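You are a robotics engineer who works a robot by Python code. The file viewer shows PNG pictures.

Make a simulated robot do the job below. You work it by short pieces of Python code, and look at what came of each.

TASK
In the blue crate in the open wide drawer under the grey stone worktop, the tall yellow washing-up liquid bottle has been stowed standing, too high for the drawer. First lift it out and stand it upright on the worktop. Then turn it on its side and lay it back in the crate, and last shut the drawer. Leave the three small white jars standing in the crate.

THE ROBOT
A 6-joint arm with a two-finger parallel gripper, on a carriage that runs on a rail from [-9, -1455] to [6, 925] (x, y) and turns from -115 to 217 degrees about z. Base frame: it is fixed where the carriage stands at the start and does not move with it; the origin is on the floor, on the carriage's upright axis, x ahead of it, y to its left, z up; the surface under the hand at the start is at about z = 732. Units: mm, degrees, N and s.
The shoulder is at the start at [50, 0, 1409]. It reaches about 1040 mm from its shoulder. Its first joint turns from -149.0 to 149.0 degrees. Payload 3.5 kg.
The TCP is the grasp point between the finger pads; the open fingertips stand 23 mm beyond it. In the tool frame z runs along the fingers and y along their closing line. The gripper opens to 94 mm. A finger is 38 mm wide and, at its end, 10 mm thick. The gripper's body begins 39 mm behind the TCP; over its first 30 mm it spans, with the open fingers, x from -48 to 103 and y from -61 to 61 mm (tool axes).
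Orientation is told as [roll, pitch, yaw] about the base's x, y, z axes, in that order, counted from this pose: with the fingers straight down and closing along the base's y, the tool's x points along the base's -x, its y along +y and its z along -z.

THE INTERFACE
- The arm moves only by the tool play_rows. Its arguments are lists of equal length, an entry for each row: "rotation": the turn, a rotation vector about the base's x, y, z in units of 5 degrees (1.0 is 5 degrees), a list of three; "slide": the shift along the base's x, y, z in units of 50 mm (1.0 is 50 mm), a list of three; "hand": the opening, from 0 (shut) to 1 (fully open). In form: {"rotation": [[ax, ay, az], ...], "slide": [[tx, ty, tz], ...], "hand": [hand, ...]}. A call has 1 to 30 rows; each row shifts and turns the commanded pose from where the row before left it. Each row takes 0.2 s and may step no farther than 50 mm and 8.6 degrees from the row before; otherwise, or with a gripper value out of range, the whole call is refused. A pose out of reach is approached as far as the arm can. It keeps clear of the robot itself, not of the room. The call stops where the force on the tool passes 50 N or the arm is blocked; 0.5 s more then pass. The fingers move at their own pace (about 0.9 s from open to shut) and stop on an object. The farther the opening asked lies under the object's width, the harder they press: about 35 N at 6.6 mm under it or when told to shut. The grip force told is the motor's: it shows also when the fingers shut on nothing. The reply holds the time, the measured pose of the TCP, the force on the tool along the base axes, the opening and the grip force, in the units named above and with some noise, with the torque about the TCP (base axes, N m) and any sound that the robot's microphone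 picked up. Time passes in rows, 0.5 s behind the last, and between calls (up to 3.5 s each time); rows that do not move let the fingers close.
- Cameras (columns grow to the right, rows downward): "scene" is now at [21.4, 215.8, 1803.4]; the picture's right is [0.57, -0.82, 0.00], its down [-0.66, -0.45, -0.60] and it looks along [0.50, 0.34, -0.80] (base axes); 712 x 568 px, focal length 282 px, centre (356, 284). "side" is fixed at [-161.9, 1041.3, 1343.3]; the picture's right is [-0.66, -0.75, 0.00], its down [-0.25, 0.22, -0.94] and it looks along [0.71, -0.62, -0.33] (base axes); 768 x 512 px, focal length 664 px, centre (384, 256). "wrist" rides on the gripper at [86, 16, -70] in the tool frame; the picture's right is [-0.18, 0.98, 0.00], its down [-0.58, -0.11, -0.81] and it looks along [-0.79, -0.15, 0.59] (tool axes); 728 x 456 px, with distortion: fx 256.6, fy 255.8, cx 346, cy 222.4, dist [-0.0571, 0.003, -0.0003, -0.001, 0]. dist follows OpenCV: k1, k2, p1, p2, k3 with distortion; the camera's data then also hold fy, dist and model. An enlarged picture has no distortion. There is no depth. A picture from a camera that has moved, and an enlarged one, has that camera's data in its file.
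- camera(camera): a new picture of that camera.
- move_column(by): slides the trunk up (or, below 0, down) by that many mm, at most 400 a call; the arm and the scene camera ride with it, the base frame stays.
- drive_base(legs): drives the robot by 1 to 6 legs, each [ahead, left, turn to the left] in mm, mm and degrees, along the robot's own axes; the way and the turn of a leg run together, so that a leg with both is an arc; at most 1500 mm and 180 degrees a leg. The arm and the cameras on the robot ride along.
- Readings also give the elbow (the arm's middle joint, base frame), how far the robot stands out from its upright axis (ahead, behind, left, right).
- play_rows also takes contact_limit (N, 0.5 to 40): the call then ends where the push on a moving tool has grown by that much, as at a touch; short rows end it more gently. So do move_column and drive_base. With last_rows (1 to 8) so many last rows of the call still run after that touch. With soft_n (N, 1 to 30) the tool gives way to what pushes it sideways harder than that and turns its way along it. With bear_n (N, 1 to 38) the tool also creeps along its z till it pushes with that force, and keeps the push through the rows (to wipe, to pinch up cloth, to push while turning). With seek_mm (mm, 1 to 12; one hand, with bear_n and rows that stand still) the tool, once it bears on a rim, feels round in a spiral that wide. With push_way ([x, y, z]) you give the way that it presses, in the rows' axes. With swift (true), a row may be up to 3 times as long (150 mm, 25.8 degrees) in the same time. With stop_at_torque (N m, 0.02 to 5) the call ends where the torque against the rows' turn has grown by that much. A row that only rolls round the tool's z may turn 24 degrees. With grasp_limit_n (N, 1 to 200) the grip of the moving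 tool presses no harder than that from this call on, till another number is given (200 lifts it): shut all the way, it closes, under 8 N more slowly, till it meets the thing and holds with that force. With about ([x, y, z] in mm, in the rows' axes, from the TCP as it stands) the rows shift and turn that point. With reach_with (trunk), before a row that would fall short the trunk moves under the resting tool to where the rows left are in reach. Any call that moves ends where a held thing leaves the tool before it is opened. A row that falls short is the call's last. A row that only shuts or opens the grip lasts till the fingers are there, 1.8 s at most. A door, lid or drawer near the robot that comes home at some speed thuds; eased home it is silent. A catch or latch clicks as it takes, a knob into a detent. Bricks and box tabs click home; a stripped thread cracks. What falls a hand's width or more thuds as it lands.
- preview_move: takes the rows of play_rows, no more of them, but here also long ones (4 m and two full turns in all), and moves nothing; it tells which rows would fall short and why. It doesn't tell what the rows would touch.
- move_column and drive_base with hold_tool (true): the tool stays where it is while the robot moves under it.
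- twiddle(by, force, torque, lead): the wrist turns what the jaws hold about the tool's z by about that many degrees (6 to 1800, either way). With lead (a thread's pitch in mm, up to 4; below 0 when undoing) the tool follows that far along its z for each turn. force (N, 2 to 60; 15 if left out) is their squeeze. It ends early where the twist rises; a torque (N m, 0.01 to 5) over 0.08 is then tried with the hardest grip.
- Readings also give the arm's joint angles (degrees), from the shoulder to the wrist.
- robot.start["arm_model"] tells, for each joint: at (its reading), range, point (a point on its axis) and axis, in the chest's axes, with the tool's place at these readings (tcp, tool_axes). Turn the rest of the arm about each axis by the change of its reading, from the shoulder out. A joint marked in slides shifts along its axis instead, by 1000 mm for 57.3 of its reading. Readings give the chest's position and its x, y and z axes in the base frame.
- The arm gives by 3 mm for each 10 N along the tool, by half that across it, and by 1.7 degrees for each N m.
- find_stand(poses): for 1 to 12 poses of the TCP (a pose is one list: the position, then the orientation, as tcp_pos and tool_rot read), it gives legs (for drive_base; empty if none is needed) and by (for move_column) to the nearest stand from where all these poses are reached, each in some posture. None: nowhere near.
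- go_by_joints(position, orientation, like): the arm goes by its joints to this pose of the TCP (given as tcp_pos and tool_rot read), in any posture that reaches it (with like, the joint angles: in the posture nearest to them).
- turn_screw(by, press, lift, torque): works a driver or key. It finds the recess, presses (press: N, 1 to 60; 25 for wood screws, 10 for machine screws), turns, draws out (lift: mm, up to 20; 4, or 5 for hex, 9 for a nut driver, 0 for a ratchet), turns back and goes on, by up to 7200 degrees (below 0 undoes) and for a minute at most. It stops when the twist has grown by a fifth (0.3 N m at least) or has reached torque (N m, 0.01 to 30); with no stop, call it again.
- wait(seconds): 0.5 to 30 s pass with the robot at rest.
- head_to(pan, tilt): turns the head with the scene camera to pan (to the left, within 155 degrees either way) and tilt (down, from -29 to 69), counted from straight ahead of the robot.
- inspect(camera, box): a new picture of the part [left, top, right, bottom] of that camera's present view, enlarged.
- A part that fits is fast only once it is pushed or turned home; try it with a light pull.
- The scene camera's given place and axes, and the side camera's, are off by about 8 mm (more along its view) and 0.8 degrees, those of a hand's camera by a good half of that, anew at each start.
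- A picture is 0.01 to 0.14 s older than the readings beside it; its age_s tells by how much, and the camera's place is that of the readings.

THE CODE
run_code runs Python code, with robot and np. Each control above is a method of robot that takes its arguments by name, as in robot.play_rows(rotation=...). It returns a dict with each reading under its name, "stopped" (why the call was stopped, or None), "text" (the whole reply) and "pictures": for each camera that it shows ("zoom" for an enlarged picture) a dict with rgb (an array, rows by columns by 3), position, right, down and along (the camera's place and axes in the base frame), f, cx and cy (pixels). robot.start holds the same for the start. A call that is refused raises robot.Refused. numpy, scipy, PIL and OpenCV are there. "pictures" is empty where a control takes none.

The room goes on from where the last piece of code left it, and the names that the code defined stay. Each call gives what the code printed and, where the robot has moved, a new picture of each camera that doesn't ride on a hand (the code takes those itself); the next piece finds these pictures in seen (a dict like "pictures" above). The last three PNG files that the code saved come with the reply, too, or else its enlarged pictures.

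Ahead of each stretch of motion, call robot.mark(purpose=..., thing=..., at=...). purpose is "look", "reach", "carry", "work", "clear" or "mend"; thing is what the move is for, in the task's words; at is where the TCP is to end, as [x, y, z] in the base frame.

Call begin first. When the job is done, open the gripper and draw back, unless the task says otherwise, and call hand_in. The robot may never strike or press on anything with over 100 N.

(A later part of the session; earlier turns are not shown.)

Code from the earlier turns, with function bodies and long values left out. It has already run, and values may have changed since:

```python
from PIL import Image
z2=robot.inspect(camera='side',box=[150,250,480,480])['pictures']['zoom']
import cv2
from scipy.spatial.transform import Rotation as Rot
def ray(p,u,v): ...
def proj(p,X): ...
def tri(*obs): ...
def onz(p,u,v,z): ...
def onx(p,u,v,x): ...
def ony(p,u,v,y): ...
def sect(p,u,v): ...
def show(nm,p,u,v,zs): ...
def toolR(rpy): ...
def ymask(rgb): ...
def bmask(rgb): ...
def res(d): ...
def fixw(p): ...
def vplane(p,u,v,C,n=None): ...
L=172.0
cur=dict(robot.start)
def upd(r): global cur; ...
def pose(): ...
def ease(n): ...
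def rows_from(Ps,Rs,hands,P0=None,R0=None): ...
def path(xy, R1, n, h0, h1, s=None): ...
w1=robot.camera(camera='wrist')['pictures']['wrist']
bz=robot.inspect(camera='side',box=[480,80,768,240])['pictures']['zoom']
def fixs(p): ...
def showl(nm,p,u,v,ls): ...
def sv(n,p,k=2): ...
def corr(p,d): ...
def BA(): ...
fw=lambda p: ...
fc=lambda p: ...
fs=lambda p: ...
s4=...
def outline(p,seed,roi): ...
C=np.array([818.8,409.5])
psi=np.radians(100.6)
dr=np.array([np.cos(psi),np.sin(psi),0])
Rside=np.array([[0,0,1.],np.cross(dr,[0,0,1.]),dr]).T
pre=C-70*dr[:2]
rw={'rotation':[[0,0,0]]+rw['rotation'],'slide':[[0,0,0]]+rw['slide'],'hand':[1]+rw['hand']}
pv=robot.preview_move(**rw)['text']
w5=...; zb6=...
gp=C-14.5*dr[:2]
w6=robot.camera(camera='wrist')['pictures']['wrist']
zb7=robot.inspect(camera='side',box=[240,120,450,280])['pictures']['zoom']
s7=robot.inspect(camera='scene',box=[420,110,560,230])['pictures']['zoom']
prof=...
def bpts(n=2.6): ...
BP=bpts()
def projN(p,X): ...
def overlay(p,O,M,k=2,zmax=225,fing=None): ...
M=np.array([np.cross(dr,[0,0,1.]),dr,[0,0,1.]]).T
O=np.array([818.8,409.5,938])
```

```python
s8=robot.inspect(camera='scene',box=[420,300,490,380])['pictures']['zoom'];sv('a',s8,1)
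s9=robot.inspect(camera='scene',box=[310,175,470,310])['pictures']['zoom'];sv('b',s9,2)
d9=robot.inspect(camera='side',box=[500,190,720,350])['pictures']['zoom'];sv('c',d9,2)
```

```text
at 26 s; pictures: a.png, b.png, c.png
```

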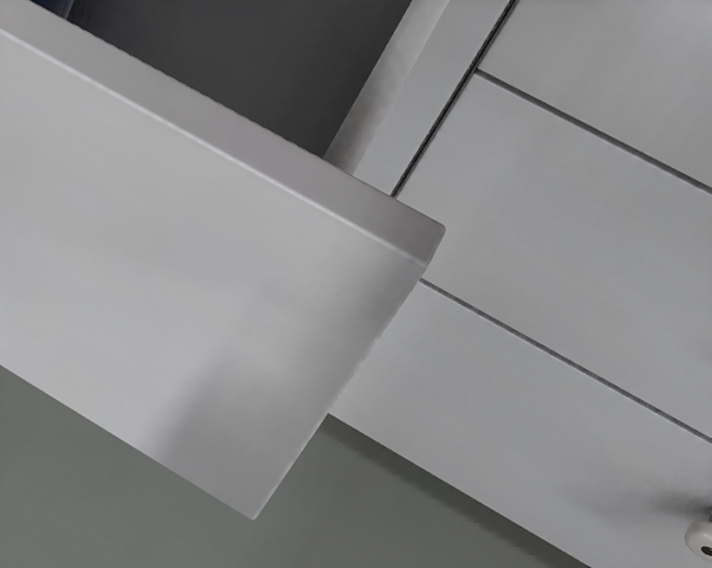

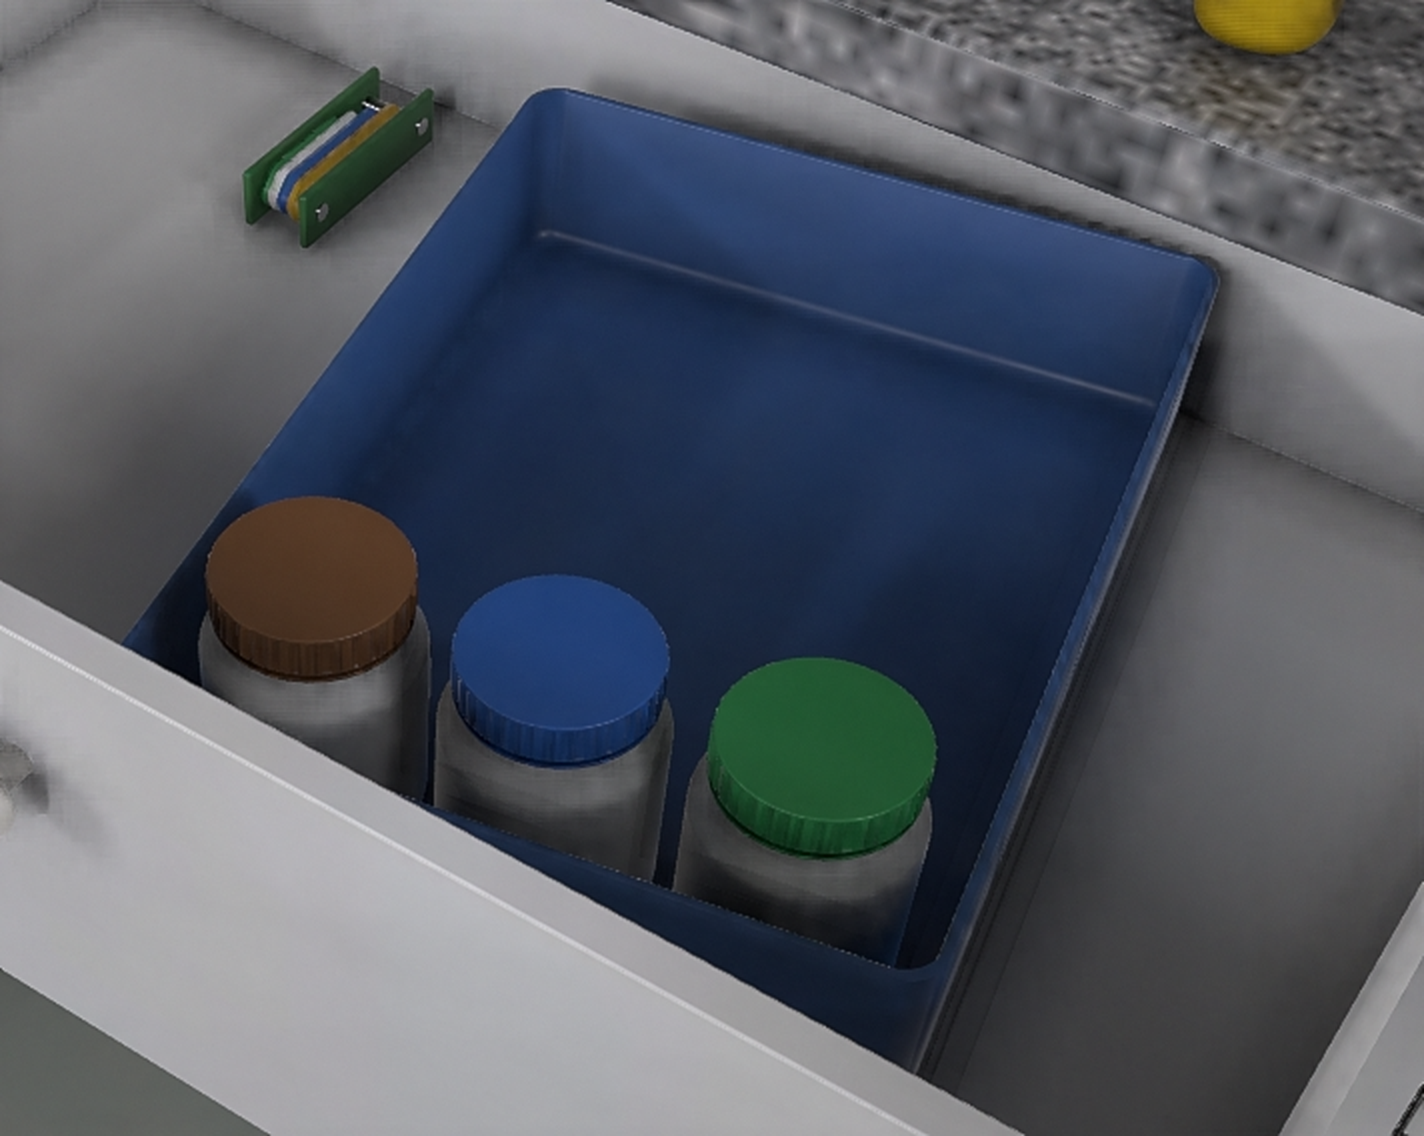

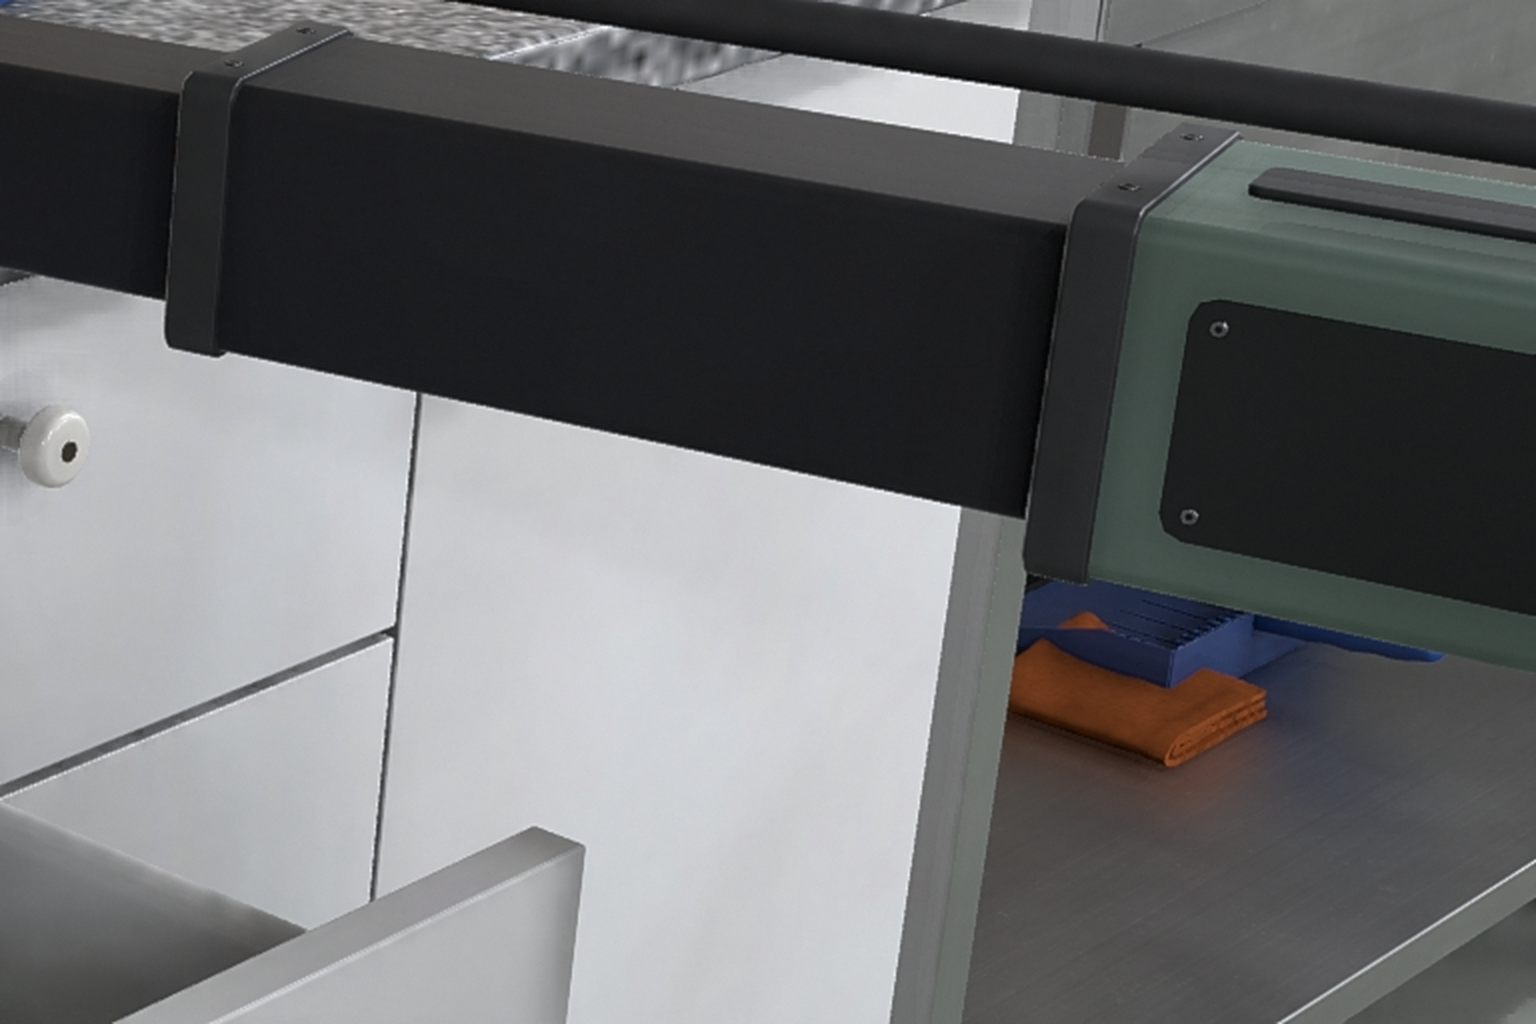

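```python
print('outer',tri((fc(s8),426,265),(fs(d9),292,424),(fc(yb),324,437)))
print('inner',tri((fc(s8),445,226),(fs(d9),267,413),(fc(yb),335,416)))
print('bottom',tri((fc(s8),254,519),(fc(yb),262,528)),onx(fc(s8),254,519,353))
sh=np.array([50,0,1012.3]);ya_=np.radians(11.9);e=np.array([np.cos(ya_),np.sin(ya_),0]);l=np.array([-e[1],e[0],0])
B=fs(d9)
showl('mid bottom',B,300,212.5,[28,31,34]);showl('mid top far',B,350,46,[-28,-31,-34])
showl('collar2 bottom',B,100,177,[31,34,37]);showl('collar2 top far',B,165,12,[-31,-34,-37])
sh=np.array([50,0,1171.3]);ya_=np.radians(37.35);e=np.array([np.cos(ya_),np.sin(ya_),0]);l=np.array([-e[1],e[0],0])
B=fs(bz);showl('mid bottom',B,330,326,[28,31,34]);showl('mid top far',B,330,158,[-28,-31,-34]);showl('collar2 bottom',B,135,321,[31,34,37])
# crate rim fit
rimobs={'L':[(fc(s9),200,160),(fc(s9),125,236),(fc(s4),200,175),(fc(s4),128,298),(fs(z2),150,325),(fs(z2),340,427),(fw(w1),560,25),(fw(w1),525,125)],
 'R':[(fc(s9),590,200),(fc(s9),485,440),(fc(s4),505,205),(fc(s4),425,415),(fs(z2),420,167),(fs(z2),570,222),(fw(w1),200,5),(fw(w1),255,120)]}
for z in (807,810,813):
    for k,v in rimobs.items():
        A=np.array([onz(p,u,vv,z)[:2] for p,u,vv in v]);c=A.mean(0);d=np.linalg.svd(A-c)[2][0];d*=np.sign(d[0])
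        nn=np.array([-d[1],d[0]]);print(z,k,c,round(np.degrees(np.arctan2(d[1],d[0])),1),((A-c)@nn),'y at 640:',round(c[1]+(640-c[0])*d[1]/d[0],1))
for nm,a,b in [('brown',(311,568),(437,351)),('blue',(560,652),(529,293)),('green',(823,739),(610,242))]:
    print(nm,tri((fc(s9),a[0]/2,a[1]/2),(fs(z2),*b)))
print('cab knob',tri((fs(d9),35,226),(fc(seen['scene']),609,290)))
```

```text
outer (array([353. , 185.9, 895.7]), array([0.3, 0.6, 0.3]))
inner (array([366.8, 186.1, 896.7]), array([0.4, 0.1, 0.3]))
bottom (array([352. , 185.9, 704.1]), array([0.1, 0.1])) [353.  185.8 702. ]
mid bottom [[373.8, 28.0, -40.4], [372.7, 31.0, -39.3], [371.7, 34.0, -38.2]]
mid top far [[376.2, -28.0, 37.3], [377.2, -31.0, 36.5], [378.2, -34.0, 35.7]]
collar2 bottom [[486.8, 31.0, -42.7], [485.4, 34.0, -41.6], [484.0, 37.0, -40.6]]
collar2 top far [[483.4, -31.0, 39.1], [484.7, -34.0, 38.3], [486.0, -37.0, 37.5]]
mid bottom [[350.0, 28.0, -40.9], [350.3, 31.0, -40.2], [350.7, 34.0, -39.5]]
mid top far [[352.6, -28.0, 36.7], [352.3, -31.0, 36.3], [352.0, -34.0, 35.9]]
collar2 bottom [[448.0, 31.0, -42.2], [448.0, 34.0, -41.5], [448.1, 37.0, -40.8]]
807 L [598.8 656.8] 10.4 [-9.7  3.8  2.9  1.5 -2.6 -1.6  0.7  5. ] y at 640: 664.4
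807 R [660.7 365. ] 9.6 [-0.3  2.8  3.5 -0.4 -1.8 -4.   0.2  0.1] y at 640: 361.5
810 L [596.3 655.9] 10.2 [-10.7   2.3   2.3   0.2   1.1   1.3  -0.6   4. ] y at 640: 663.7
810 R [658. 366.] 9.7 [-2.3  1.6  1.6 -1.4  1.1 -0.7  0.2 -0.2] y at 640: 362.9
813 L [593.8 655. ] 10.0 [-11.7   0.8   1.7  -1.    4.8   4.2  -1.8   3.1] y at 640: 663.1
813 R [655.2 366.9] 9.9 [-4.2  0.5 -0.2 -2.4  3.9  2.6  0.3 -0.5] y at 640: 364.3
brown (array([472. , 575.6, 844.9]), array([0.2, 0.2]))
blue (array([488. , 487.1, 844.3]), array([0.6, 0.6]))
green (array([503.6, 398.6, 844.6]), array([0.6, 0.6]))
cab knob (array([720.1, -65.3, 841.1]), array([1.3, 1.3]))
at 26 s; pictures: none, as the robot has not moved
```

```python
C=np.array([818.5,409.3]);gp=C-14.5*dr[:2]
robot.mark(purpose='reach',thing='yellow washing-up liquid bottle',at=[gp[0],gp[1],1013])
upd(robot.play_rows(**path(gp,Rside,6,1,1)))
P,Rt=pose();print('bottle axis in tool',Rt.T@(np.r_[C,1012.3]-P))
upd(robot.play_rows(rotation=[[0,0,0]],slide=[[0,0,0]],hand=[0],grasp_limit_n=28))
w7=robot.camera(camera='wrist')['pictures']['wrist']
s10=robot.inspect(camera='scene',box=[420,80,560,200])['pictures']['zoom']
O=np.r_[C,938.5]
Image.fromarray(overlay(fw(w7),O,M,2,140,1)).save('a.png')
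Image.fromarray(overlay(fc(s10),O,M,2,225,1)).save('c.png')
```

```text
{'stopped': None, 'clock': 27.6, 'tcp_pos': [822.0, 393.6, 1013.0], 'tool_rot': [-67.0, 90.0, -146.7], 'contact_force': [0.3, -0.7, 0.0], 'wrist_torque': [0.02, -0.02, -0.02], 'finger_gap': 94.1, 'grip_force': 0.2, 'joint angles': [-15.7, 0.0, 12.3, 12.5, 90.0, -84.6, 90.0], 'chest position': [0.6, -1.5, 1013.4]}
bottle axis in tool [-0.7 -0.6 16.1]
{'stopped': None, 'clock': 29.0, 'tcp_pos': [822.0, 393.5, 1013.0], 'tool_rot': [-73.3, 89.9, -153.1], 'contact_force': [-0.5, 0.1, -0.1], 'wrist_torque': [-0.02, 0.0, 0.03], 'finger_gap': 73.6, 'grip_force': 26.7, 'joint angles': [-15.7, 0.0, 12.3, 12.5, 90.0, -84.6, 90.1], 'chest position': [0.6, -1.6, 1013.4]}
at 29 s; pictures: scene, side, a.png, c.png
```

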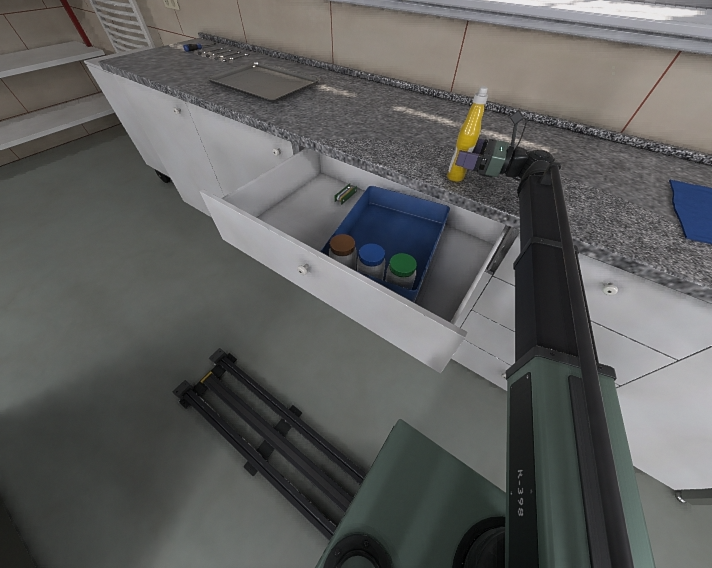

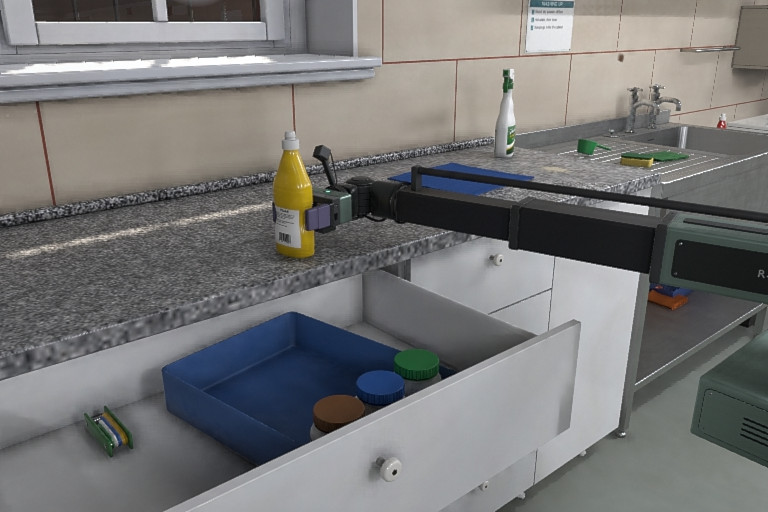

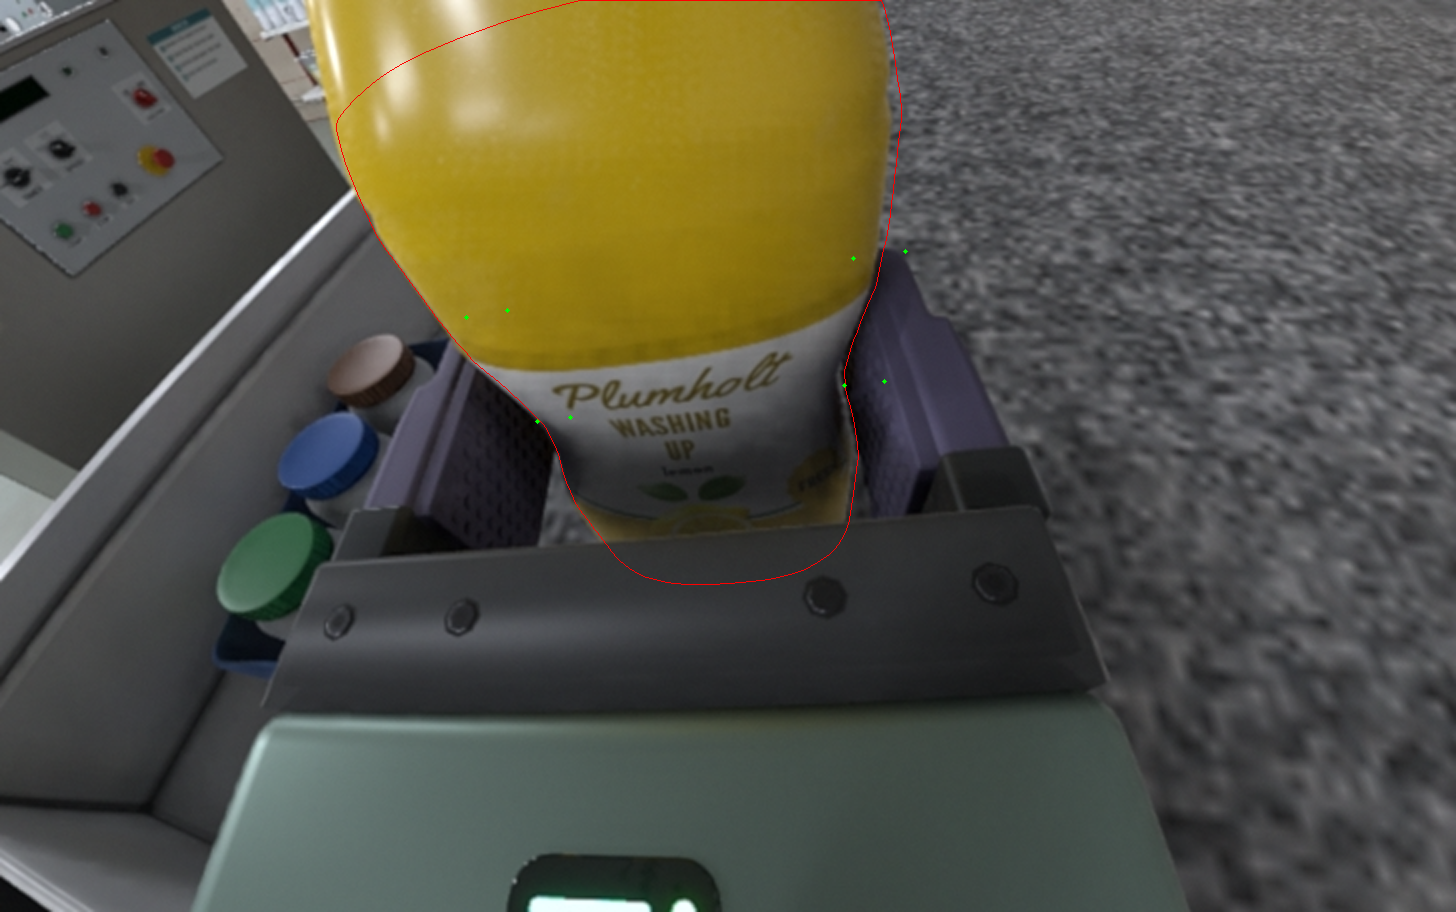

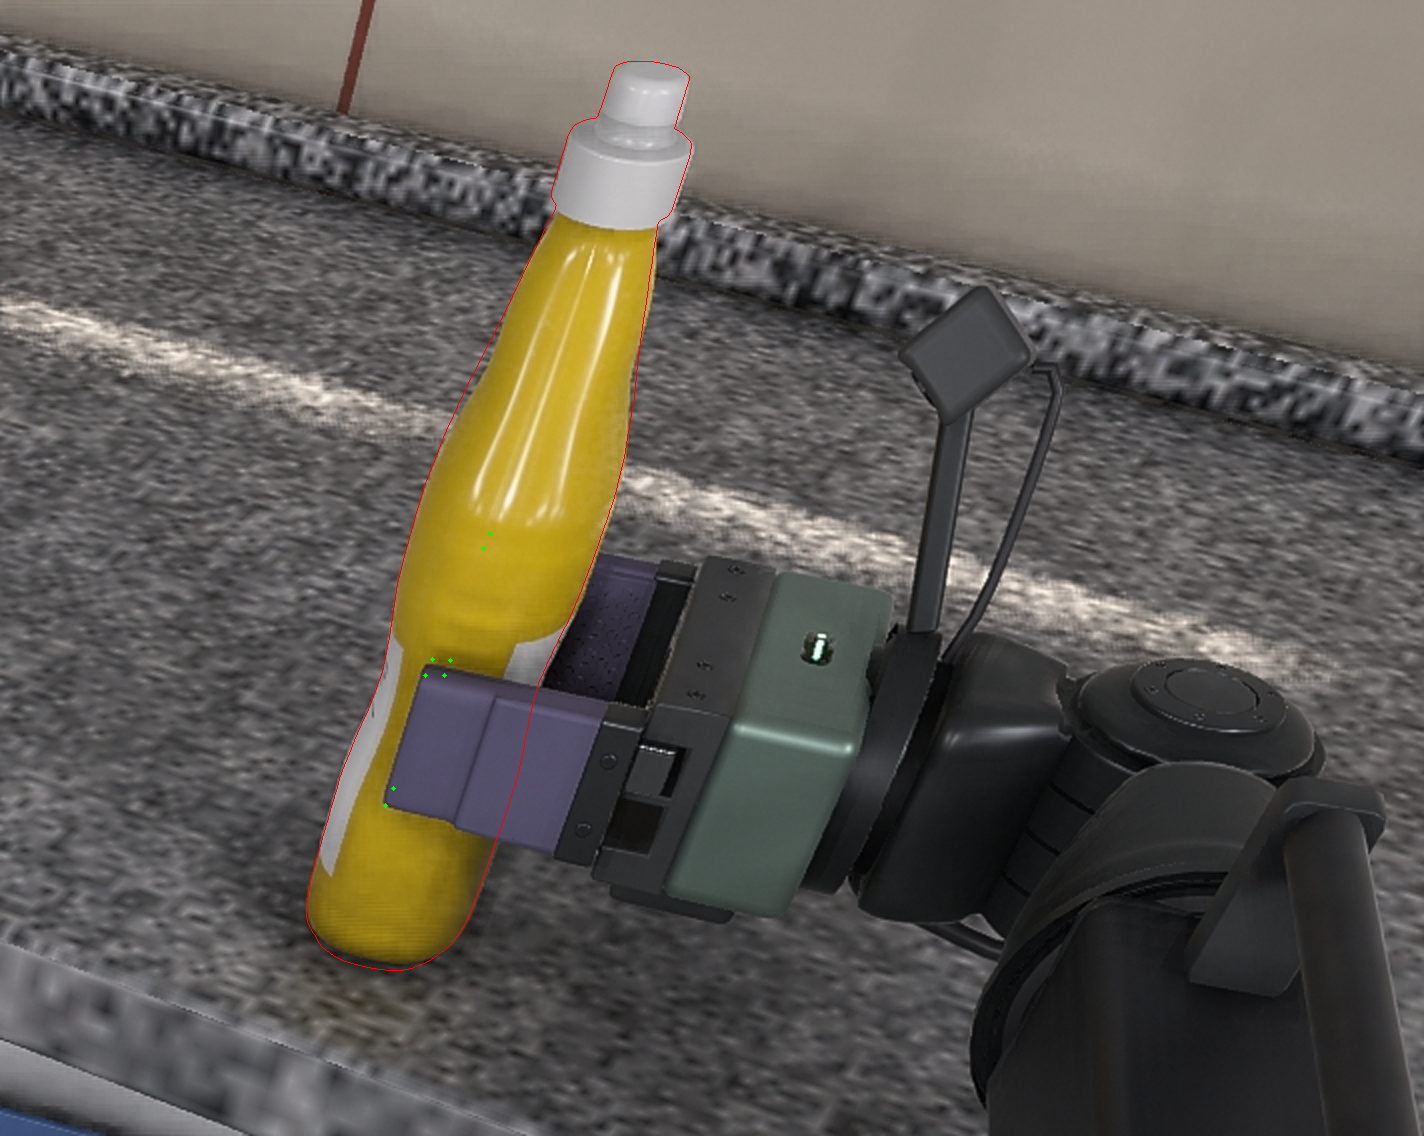

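```python
P,Rt=pose()
Ot=np.array([-74.5,-0.5,15.7]);Mt=Rside.T@M   # bottle in tool frame
Rdown=toolR([0,0,-80.0]);tgt=np.array([635.,474.])
def turnpath(W,n=24,lag=0.22,end=0.8):
    P0,R0=pose();rv=Rot.from_matrix(Rdown@R0.T).as_rotvec();t=np.arange(1,n+1)/n
    sm=lambda x:0.5-0.5*np.cos(np.pi*np.clip(x,0,1))
    st_=sm(t/end);sr=sm((t-lag)/(1-lag));Ps=[];Rs=[]
    for a,b in zip(st_,sr):
        Rr=Rot.from_rotvec(rv*b).as_matrix()@R0;xy=P0[:2]+(tgt-P0[:2])*a
        Ps.append(np.r_[xy,W+L*Rr[2,2]]);Rs.append(Rr)
    return Ps,Rs
def clear(Ps,Rs):
    out=[]
    for P_,R_ in zip(Ps,Rs):
        X=(BP.reshape(-1,3)@Mt.T+Ot)@R_.T+P_
        d=np.hypot(np.maximum(734-X[:,0],0),np.maximum(X[:,2]-938,0)).min();out.append((round(d),round(X[:,2].min())))
    return out
print(clear(*turnpath(1103)))
robot.mark(purpose='carry',thing='yellow washing-up liquid bottle',at=[635,474,773])
upd(robot.move_column(by=90))
w8=robot.camera(camera='wrist')['pictures']['wrist'];P,Rt=pose()
Image.fromarray(overlay(fw(w8),P+Rt@Ot,Rt@Mt,1,140,1)).save('a.png')
print('wrist diff',np.abs(w8['rgb'][:260,240:420].astype(int)-w7['rgb'][:260,240:420]).mean())
Ps,Rs=turnpath(P[2]-L*Rt[2,2]);rw=rows_from(Ps,Rs,[0]*len(Ps))
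print(np.linalg.norm(rw['rotation'],axis=1).max()*5,np.linalg.norm(rw['slide'],axis=1).max()*50,robot.preview_move(**rw)['text'])
```

```text
[(90, 1028), (90, 1028), (90, 1028), (90, 1028), (90, 1028), (89, 1027), (84, 1022), (74, 1012), (60, 998), (44, 982), (27, 964), (14, 945), (13, 927), (23, 911), (32, 898), (40, 889), (45, 883), (49, 880), (50, 880), (49, 882), (49, 885), (49, 888), (49, 890), (49, 891)]
{'stopped': None, 'clock': 30.6, 'tcp_pos': [822.1, 396.3, 1102.3], 'tool_rot': [-38.1, 89.9, -117.8], 'contact_force': [0.6, 0.1, -2.2], 'wrist_torque': [-0.04, -0.03, -0.02], 'finger_gap': 73.6, 'grip_force': 27.1, 'joint angles': [-15.7, 0.0, 12.3, 12.5, 89.9, -84.6, 90.1], 'chest position': [0.9, 0.1, 1101.8]}
wrist diff 3.4028561253561254
7.534391881812365 23.967949543613607 every row is in reach
at 31 s; pictures: scene, side, a.png
```

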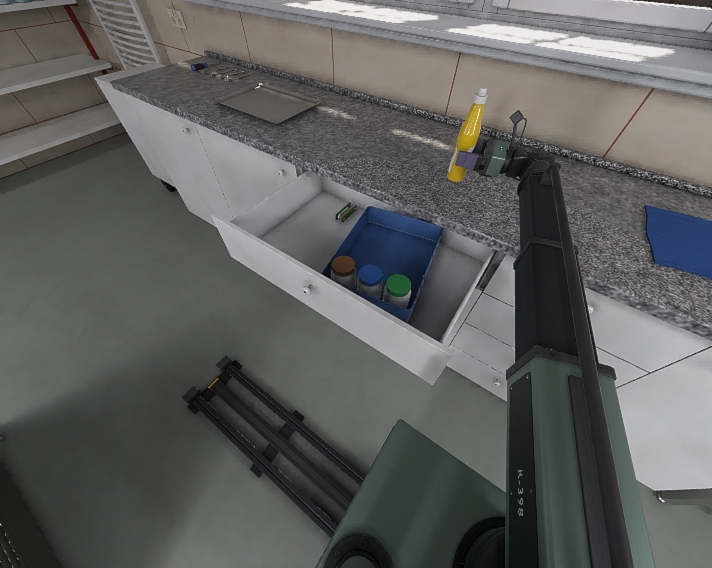

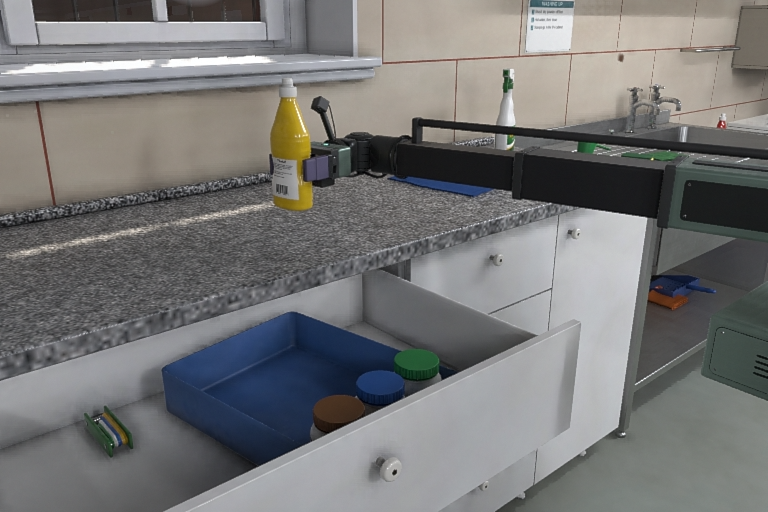

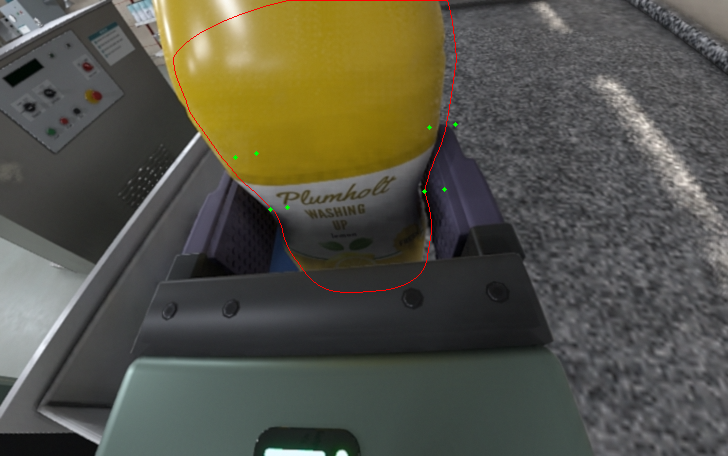

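```python
Ps,Rs=turnpath(P[2]-L*Rt[2,2],n=25,lag=0.26,end=0.7);rw=rows_from(Ps,Rs,[0]*len(Ps))
cl=clear(Ps,Rs);print(min(c[0] for c in cl),min(c[1] for c in cl))
pv=robot.preview_move(**rw)['text'];print(pv,np.linalg.norm(rw['rotation'],axis=1).max()*5)
if pv.startswith('every') and min(c[0] for c in cl)>25:
    upd(robot.play_rows(**rw))
    P,Rt=pose()
    w9=robot.camera(camera='wrist')['pictures']['wrist']
    Image.fromarray(overlay(fw(w9),P+Rt@Ot,Rt@Mt,1,140,1)).save('a.png')
    d10=robot.inspect(camera='side',box=[150,230,480,460])['pictures']['zoom']
    Image.fromarray(overlay(fs(d10),P+Rt@Ot,Rt@Mt,2,225,1)).save('b.png')
    s11=robot.inspect(camera='scene',box=[320,190,460,330])['pictures']['zoom']
    Image.fromarray(overlay(fc(s11),P+Rt@Ot,Rt@Mt,2,225,1)).save('c.png')
```

```text
36 880
every row is in reach 7.619009401629702
{'stopped': None, 'clock': 36.1, 'tcp_pos': [634.8, 474.5, 930.7], 'tool_rot': [0.1, 0.1, -80.0], 'contact_force': [0.2, 0.5, -2.3], 'wrist_torque': [-0.04, 0.0, -0.01], 'finger_gap': 73.6, 'grip_force': 26.0, 'joint angles': [-39.0, 0.0, 10.0, 10.2, 0.1, -89.8, 119.0], 'chest position': [0.4, -0.7, 1103.2]}
at 36 s; pictures: scene, side, a.png, b.png, c.png
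```

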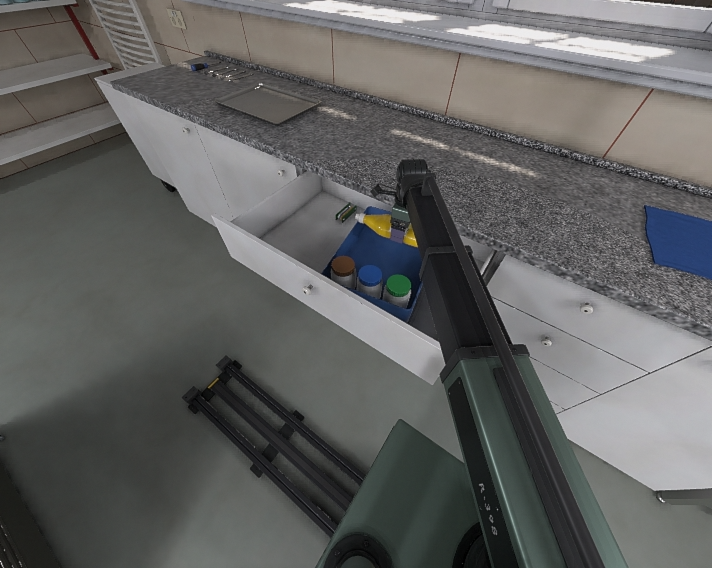

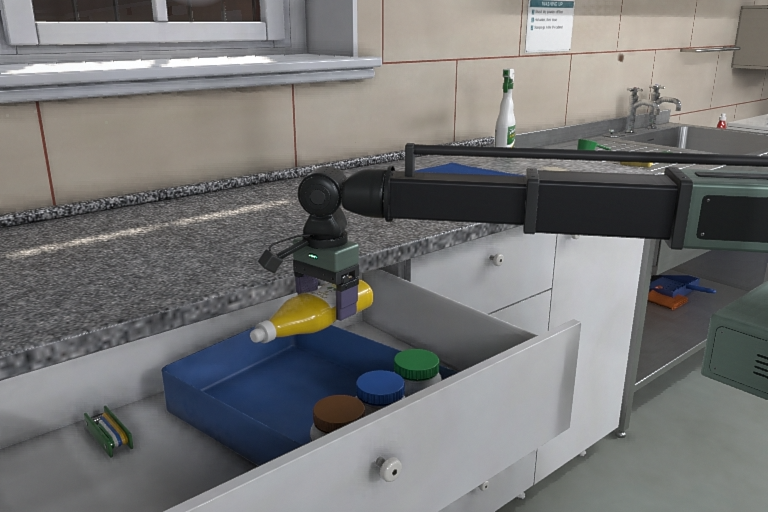

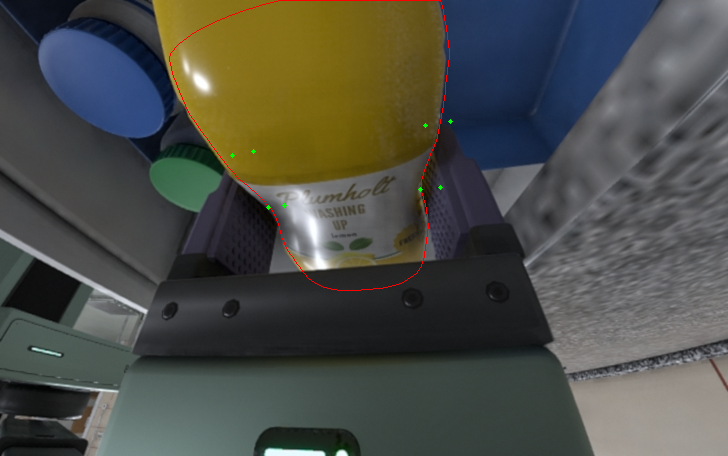

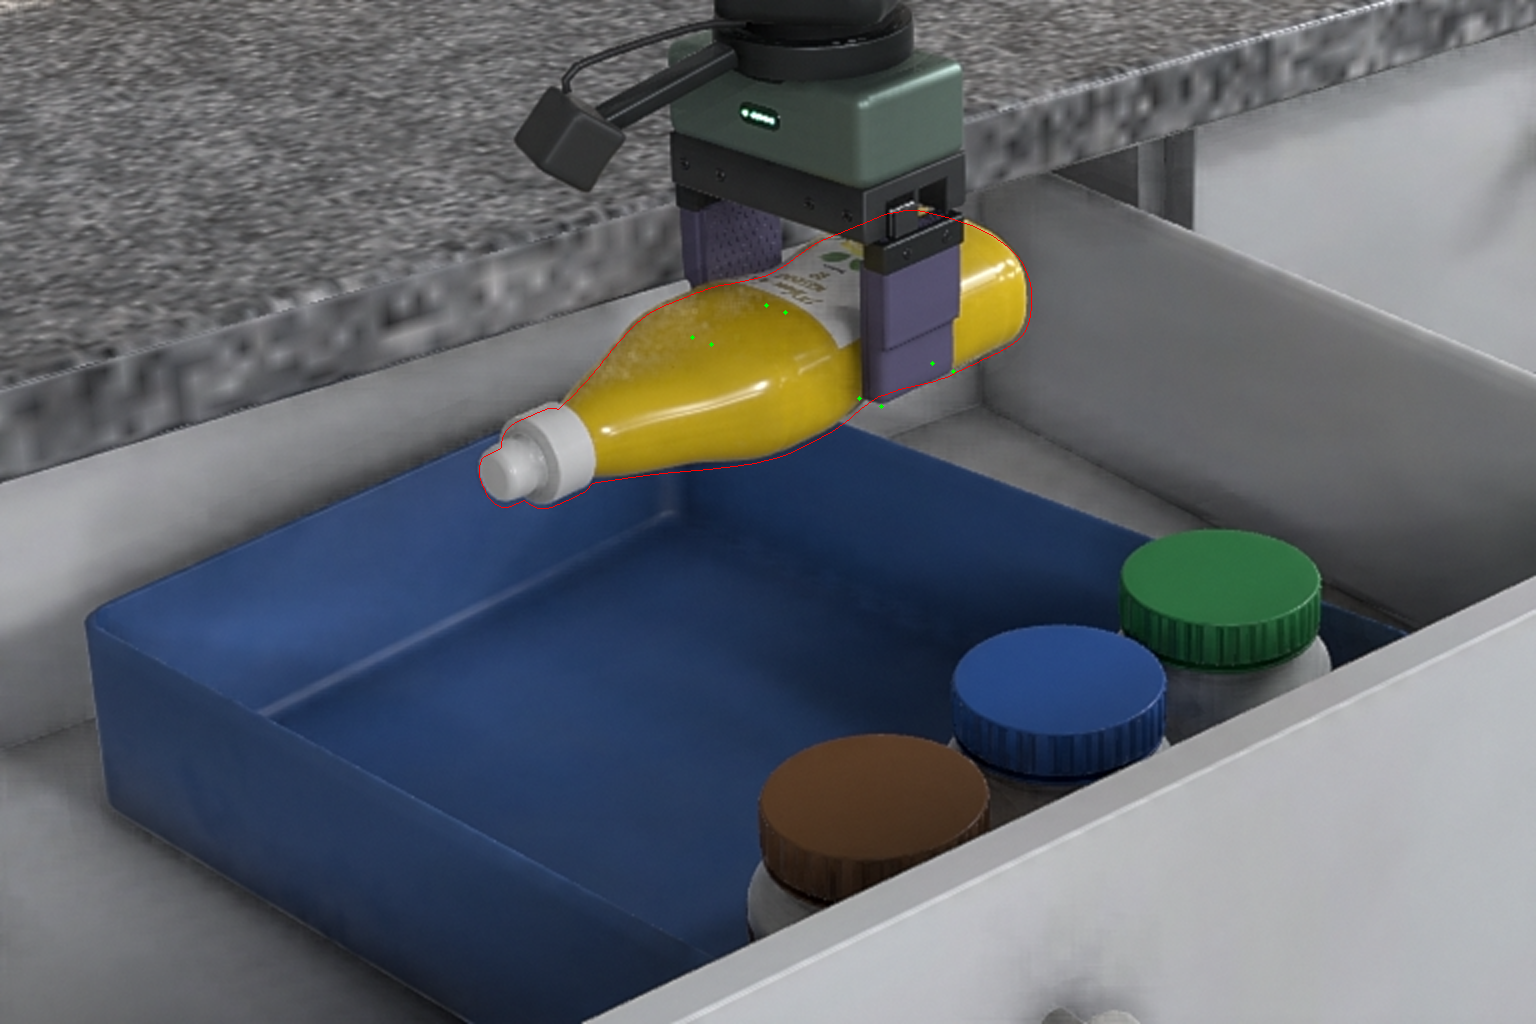

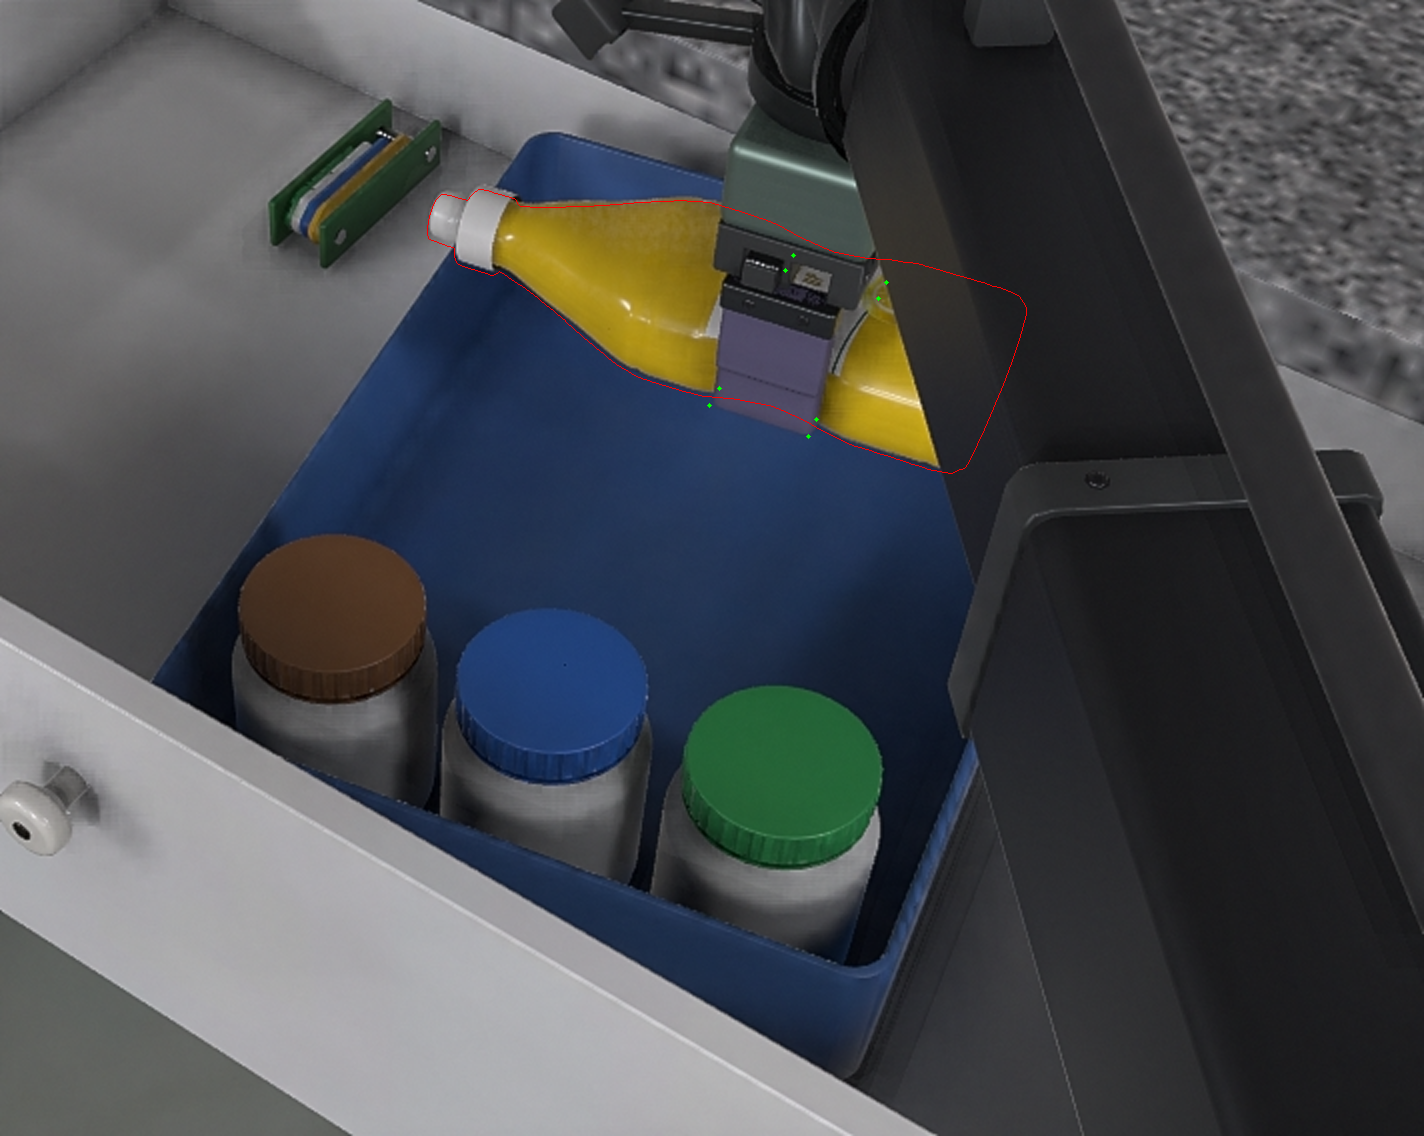

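```python
upd(robot.move_column(by=788-930.8))
P,Rt=pose()
d11=robot.inspect(camera='side',box=[180,250,460,460])['pictures']['zoom'];sv('a',d11,2)
d12=robot.inspect(camera='side',box=[440,250,720,420])['pictures']['zoom'];sv('b',d12,2)
s12=robot.inspect(camera='scene',box=[320,150,520,340])['pictures']['zoom'];sv('c',s12,2)
```

```text
{'stopped': None, 'clock': 38.1, 'tcp_pos': [635.9, 473.6, 786.1], 'tool_rot': [0.1, 0.2, -80.0], 'contact_force': [0.3, -0.4, -2.1], 'wrist_torque': [-0.06, 0.0, 0.02], 'finger_gap': 73.6, 'grip_force': 26.6, 'joint angles': [-38.9, 0.0, 10.0, 10.1, 0.2, -89.8, 118.9], 'chest position': [1.3, 0.3, 959.0]}
at 38 s; pictures: scene, side, a.png, b.png, c.png
```

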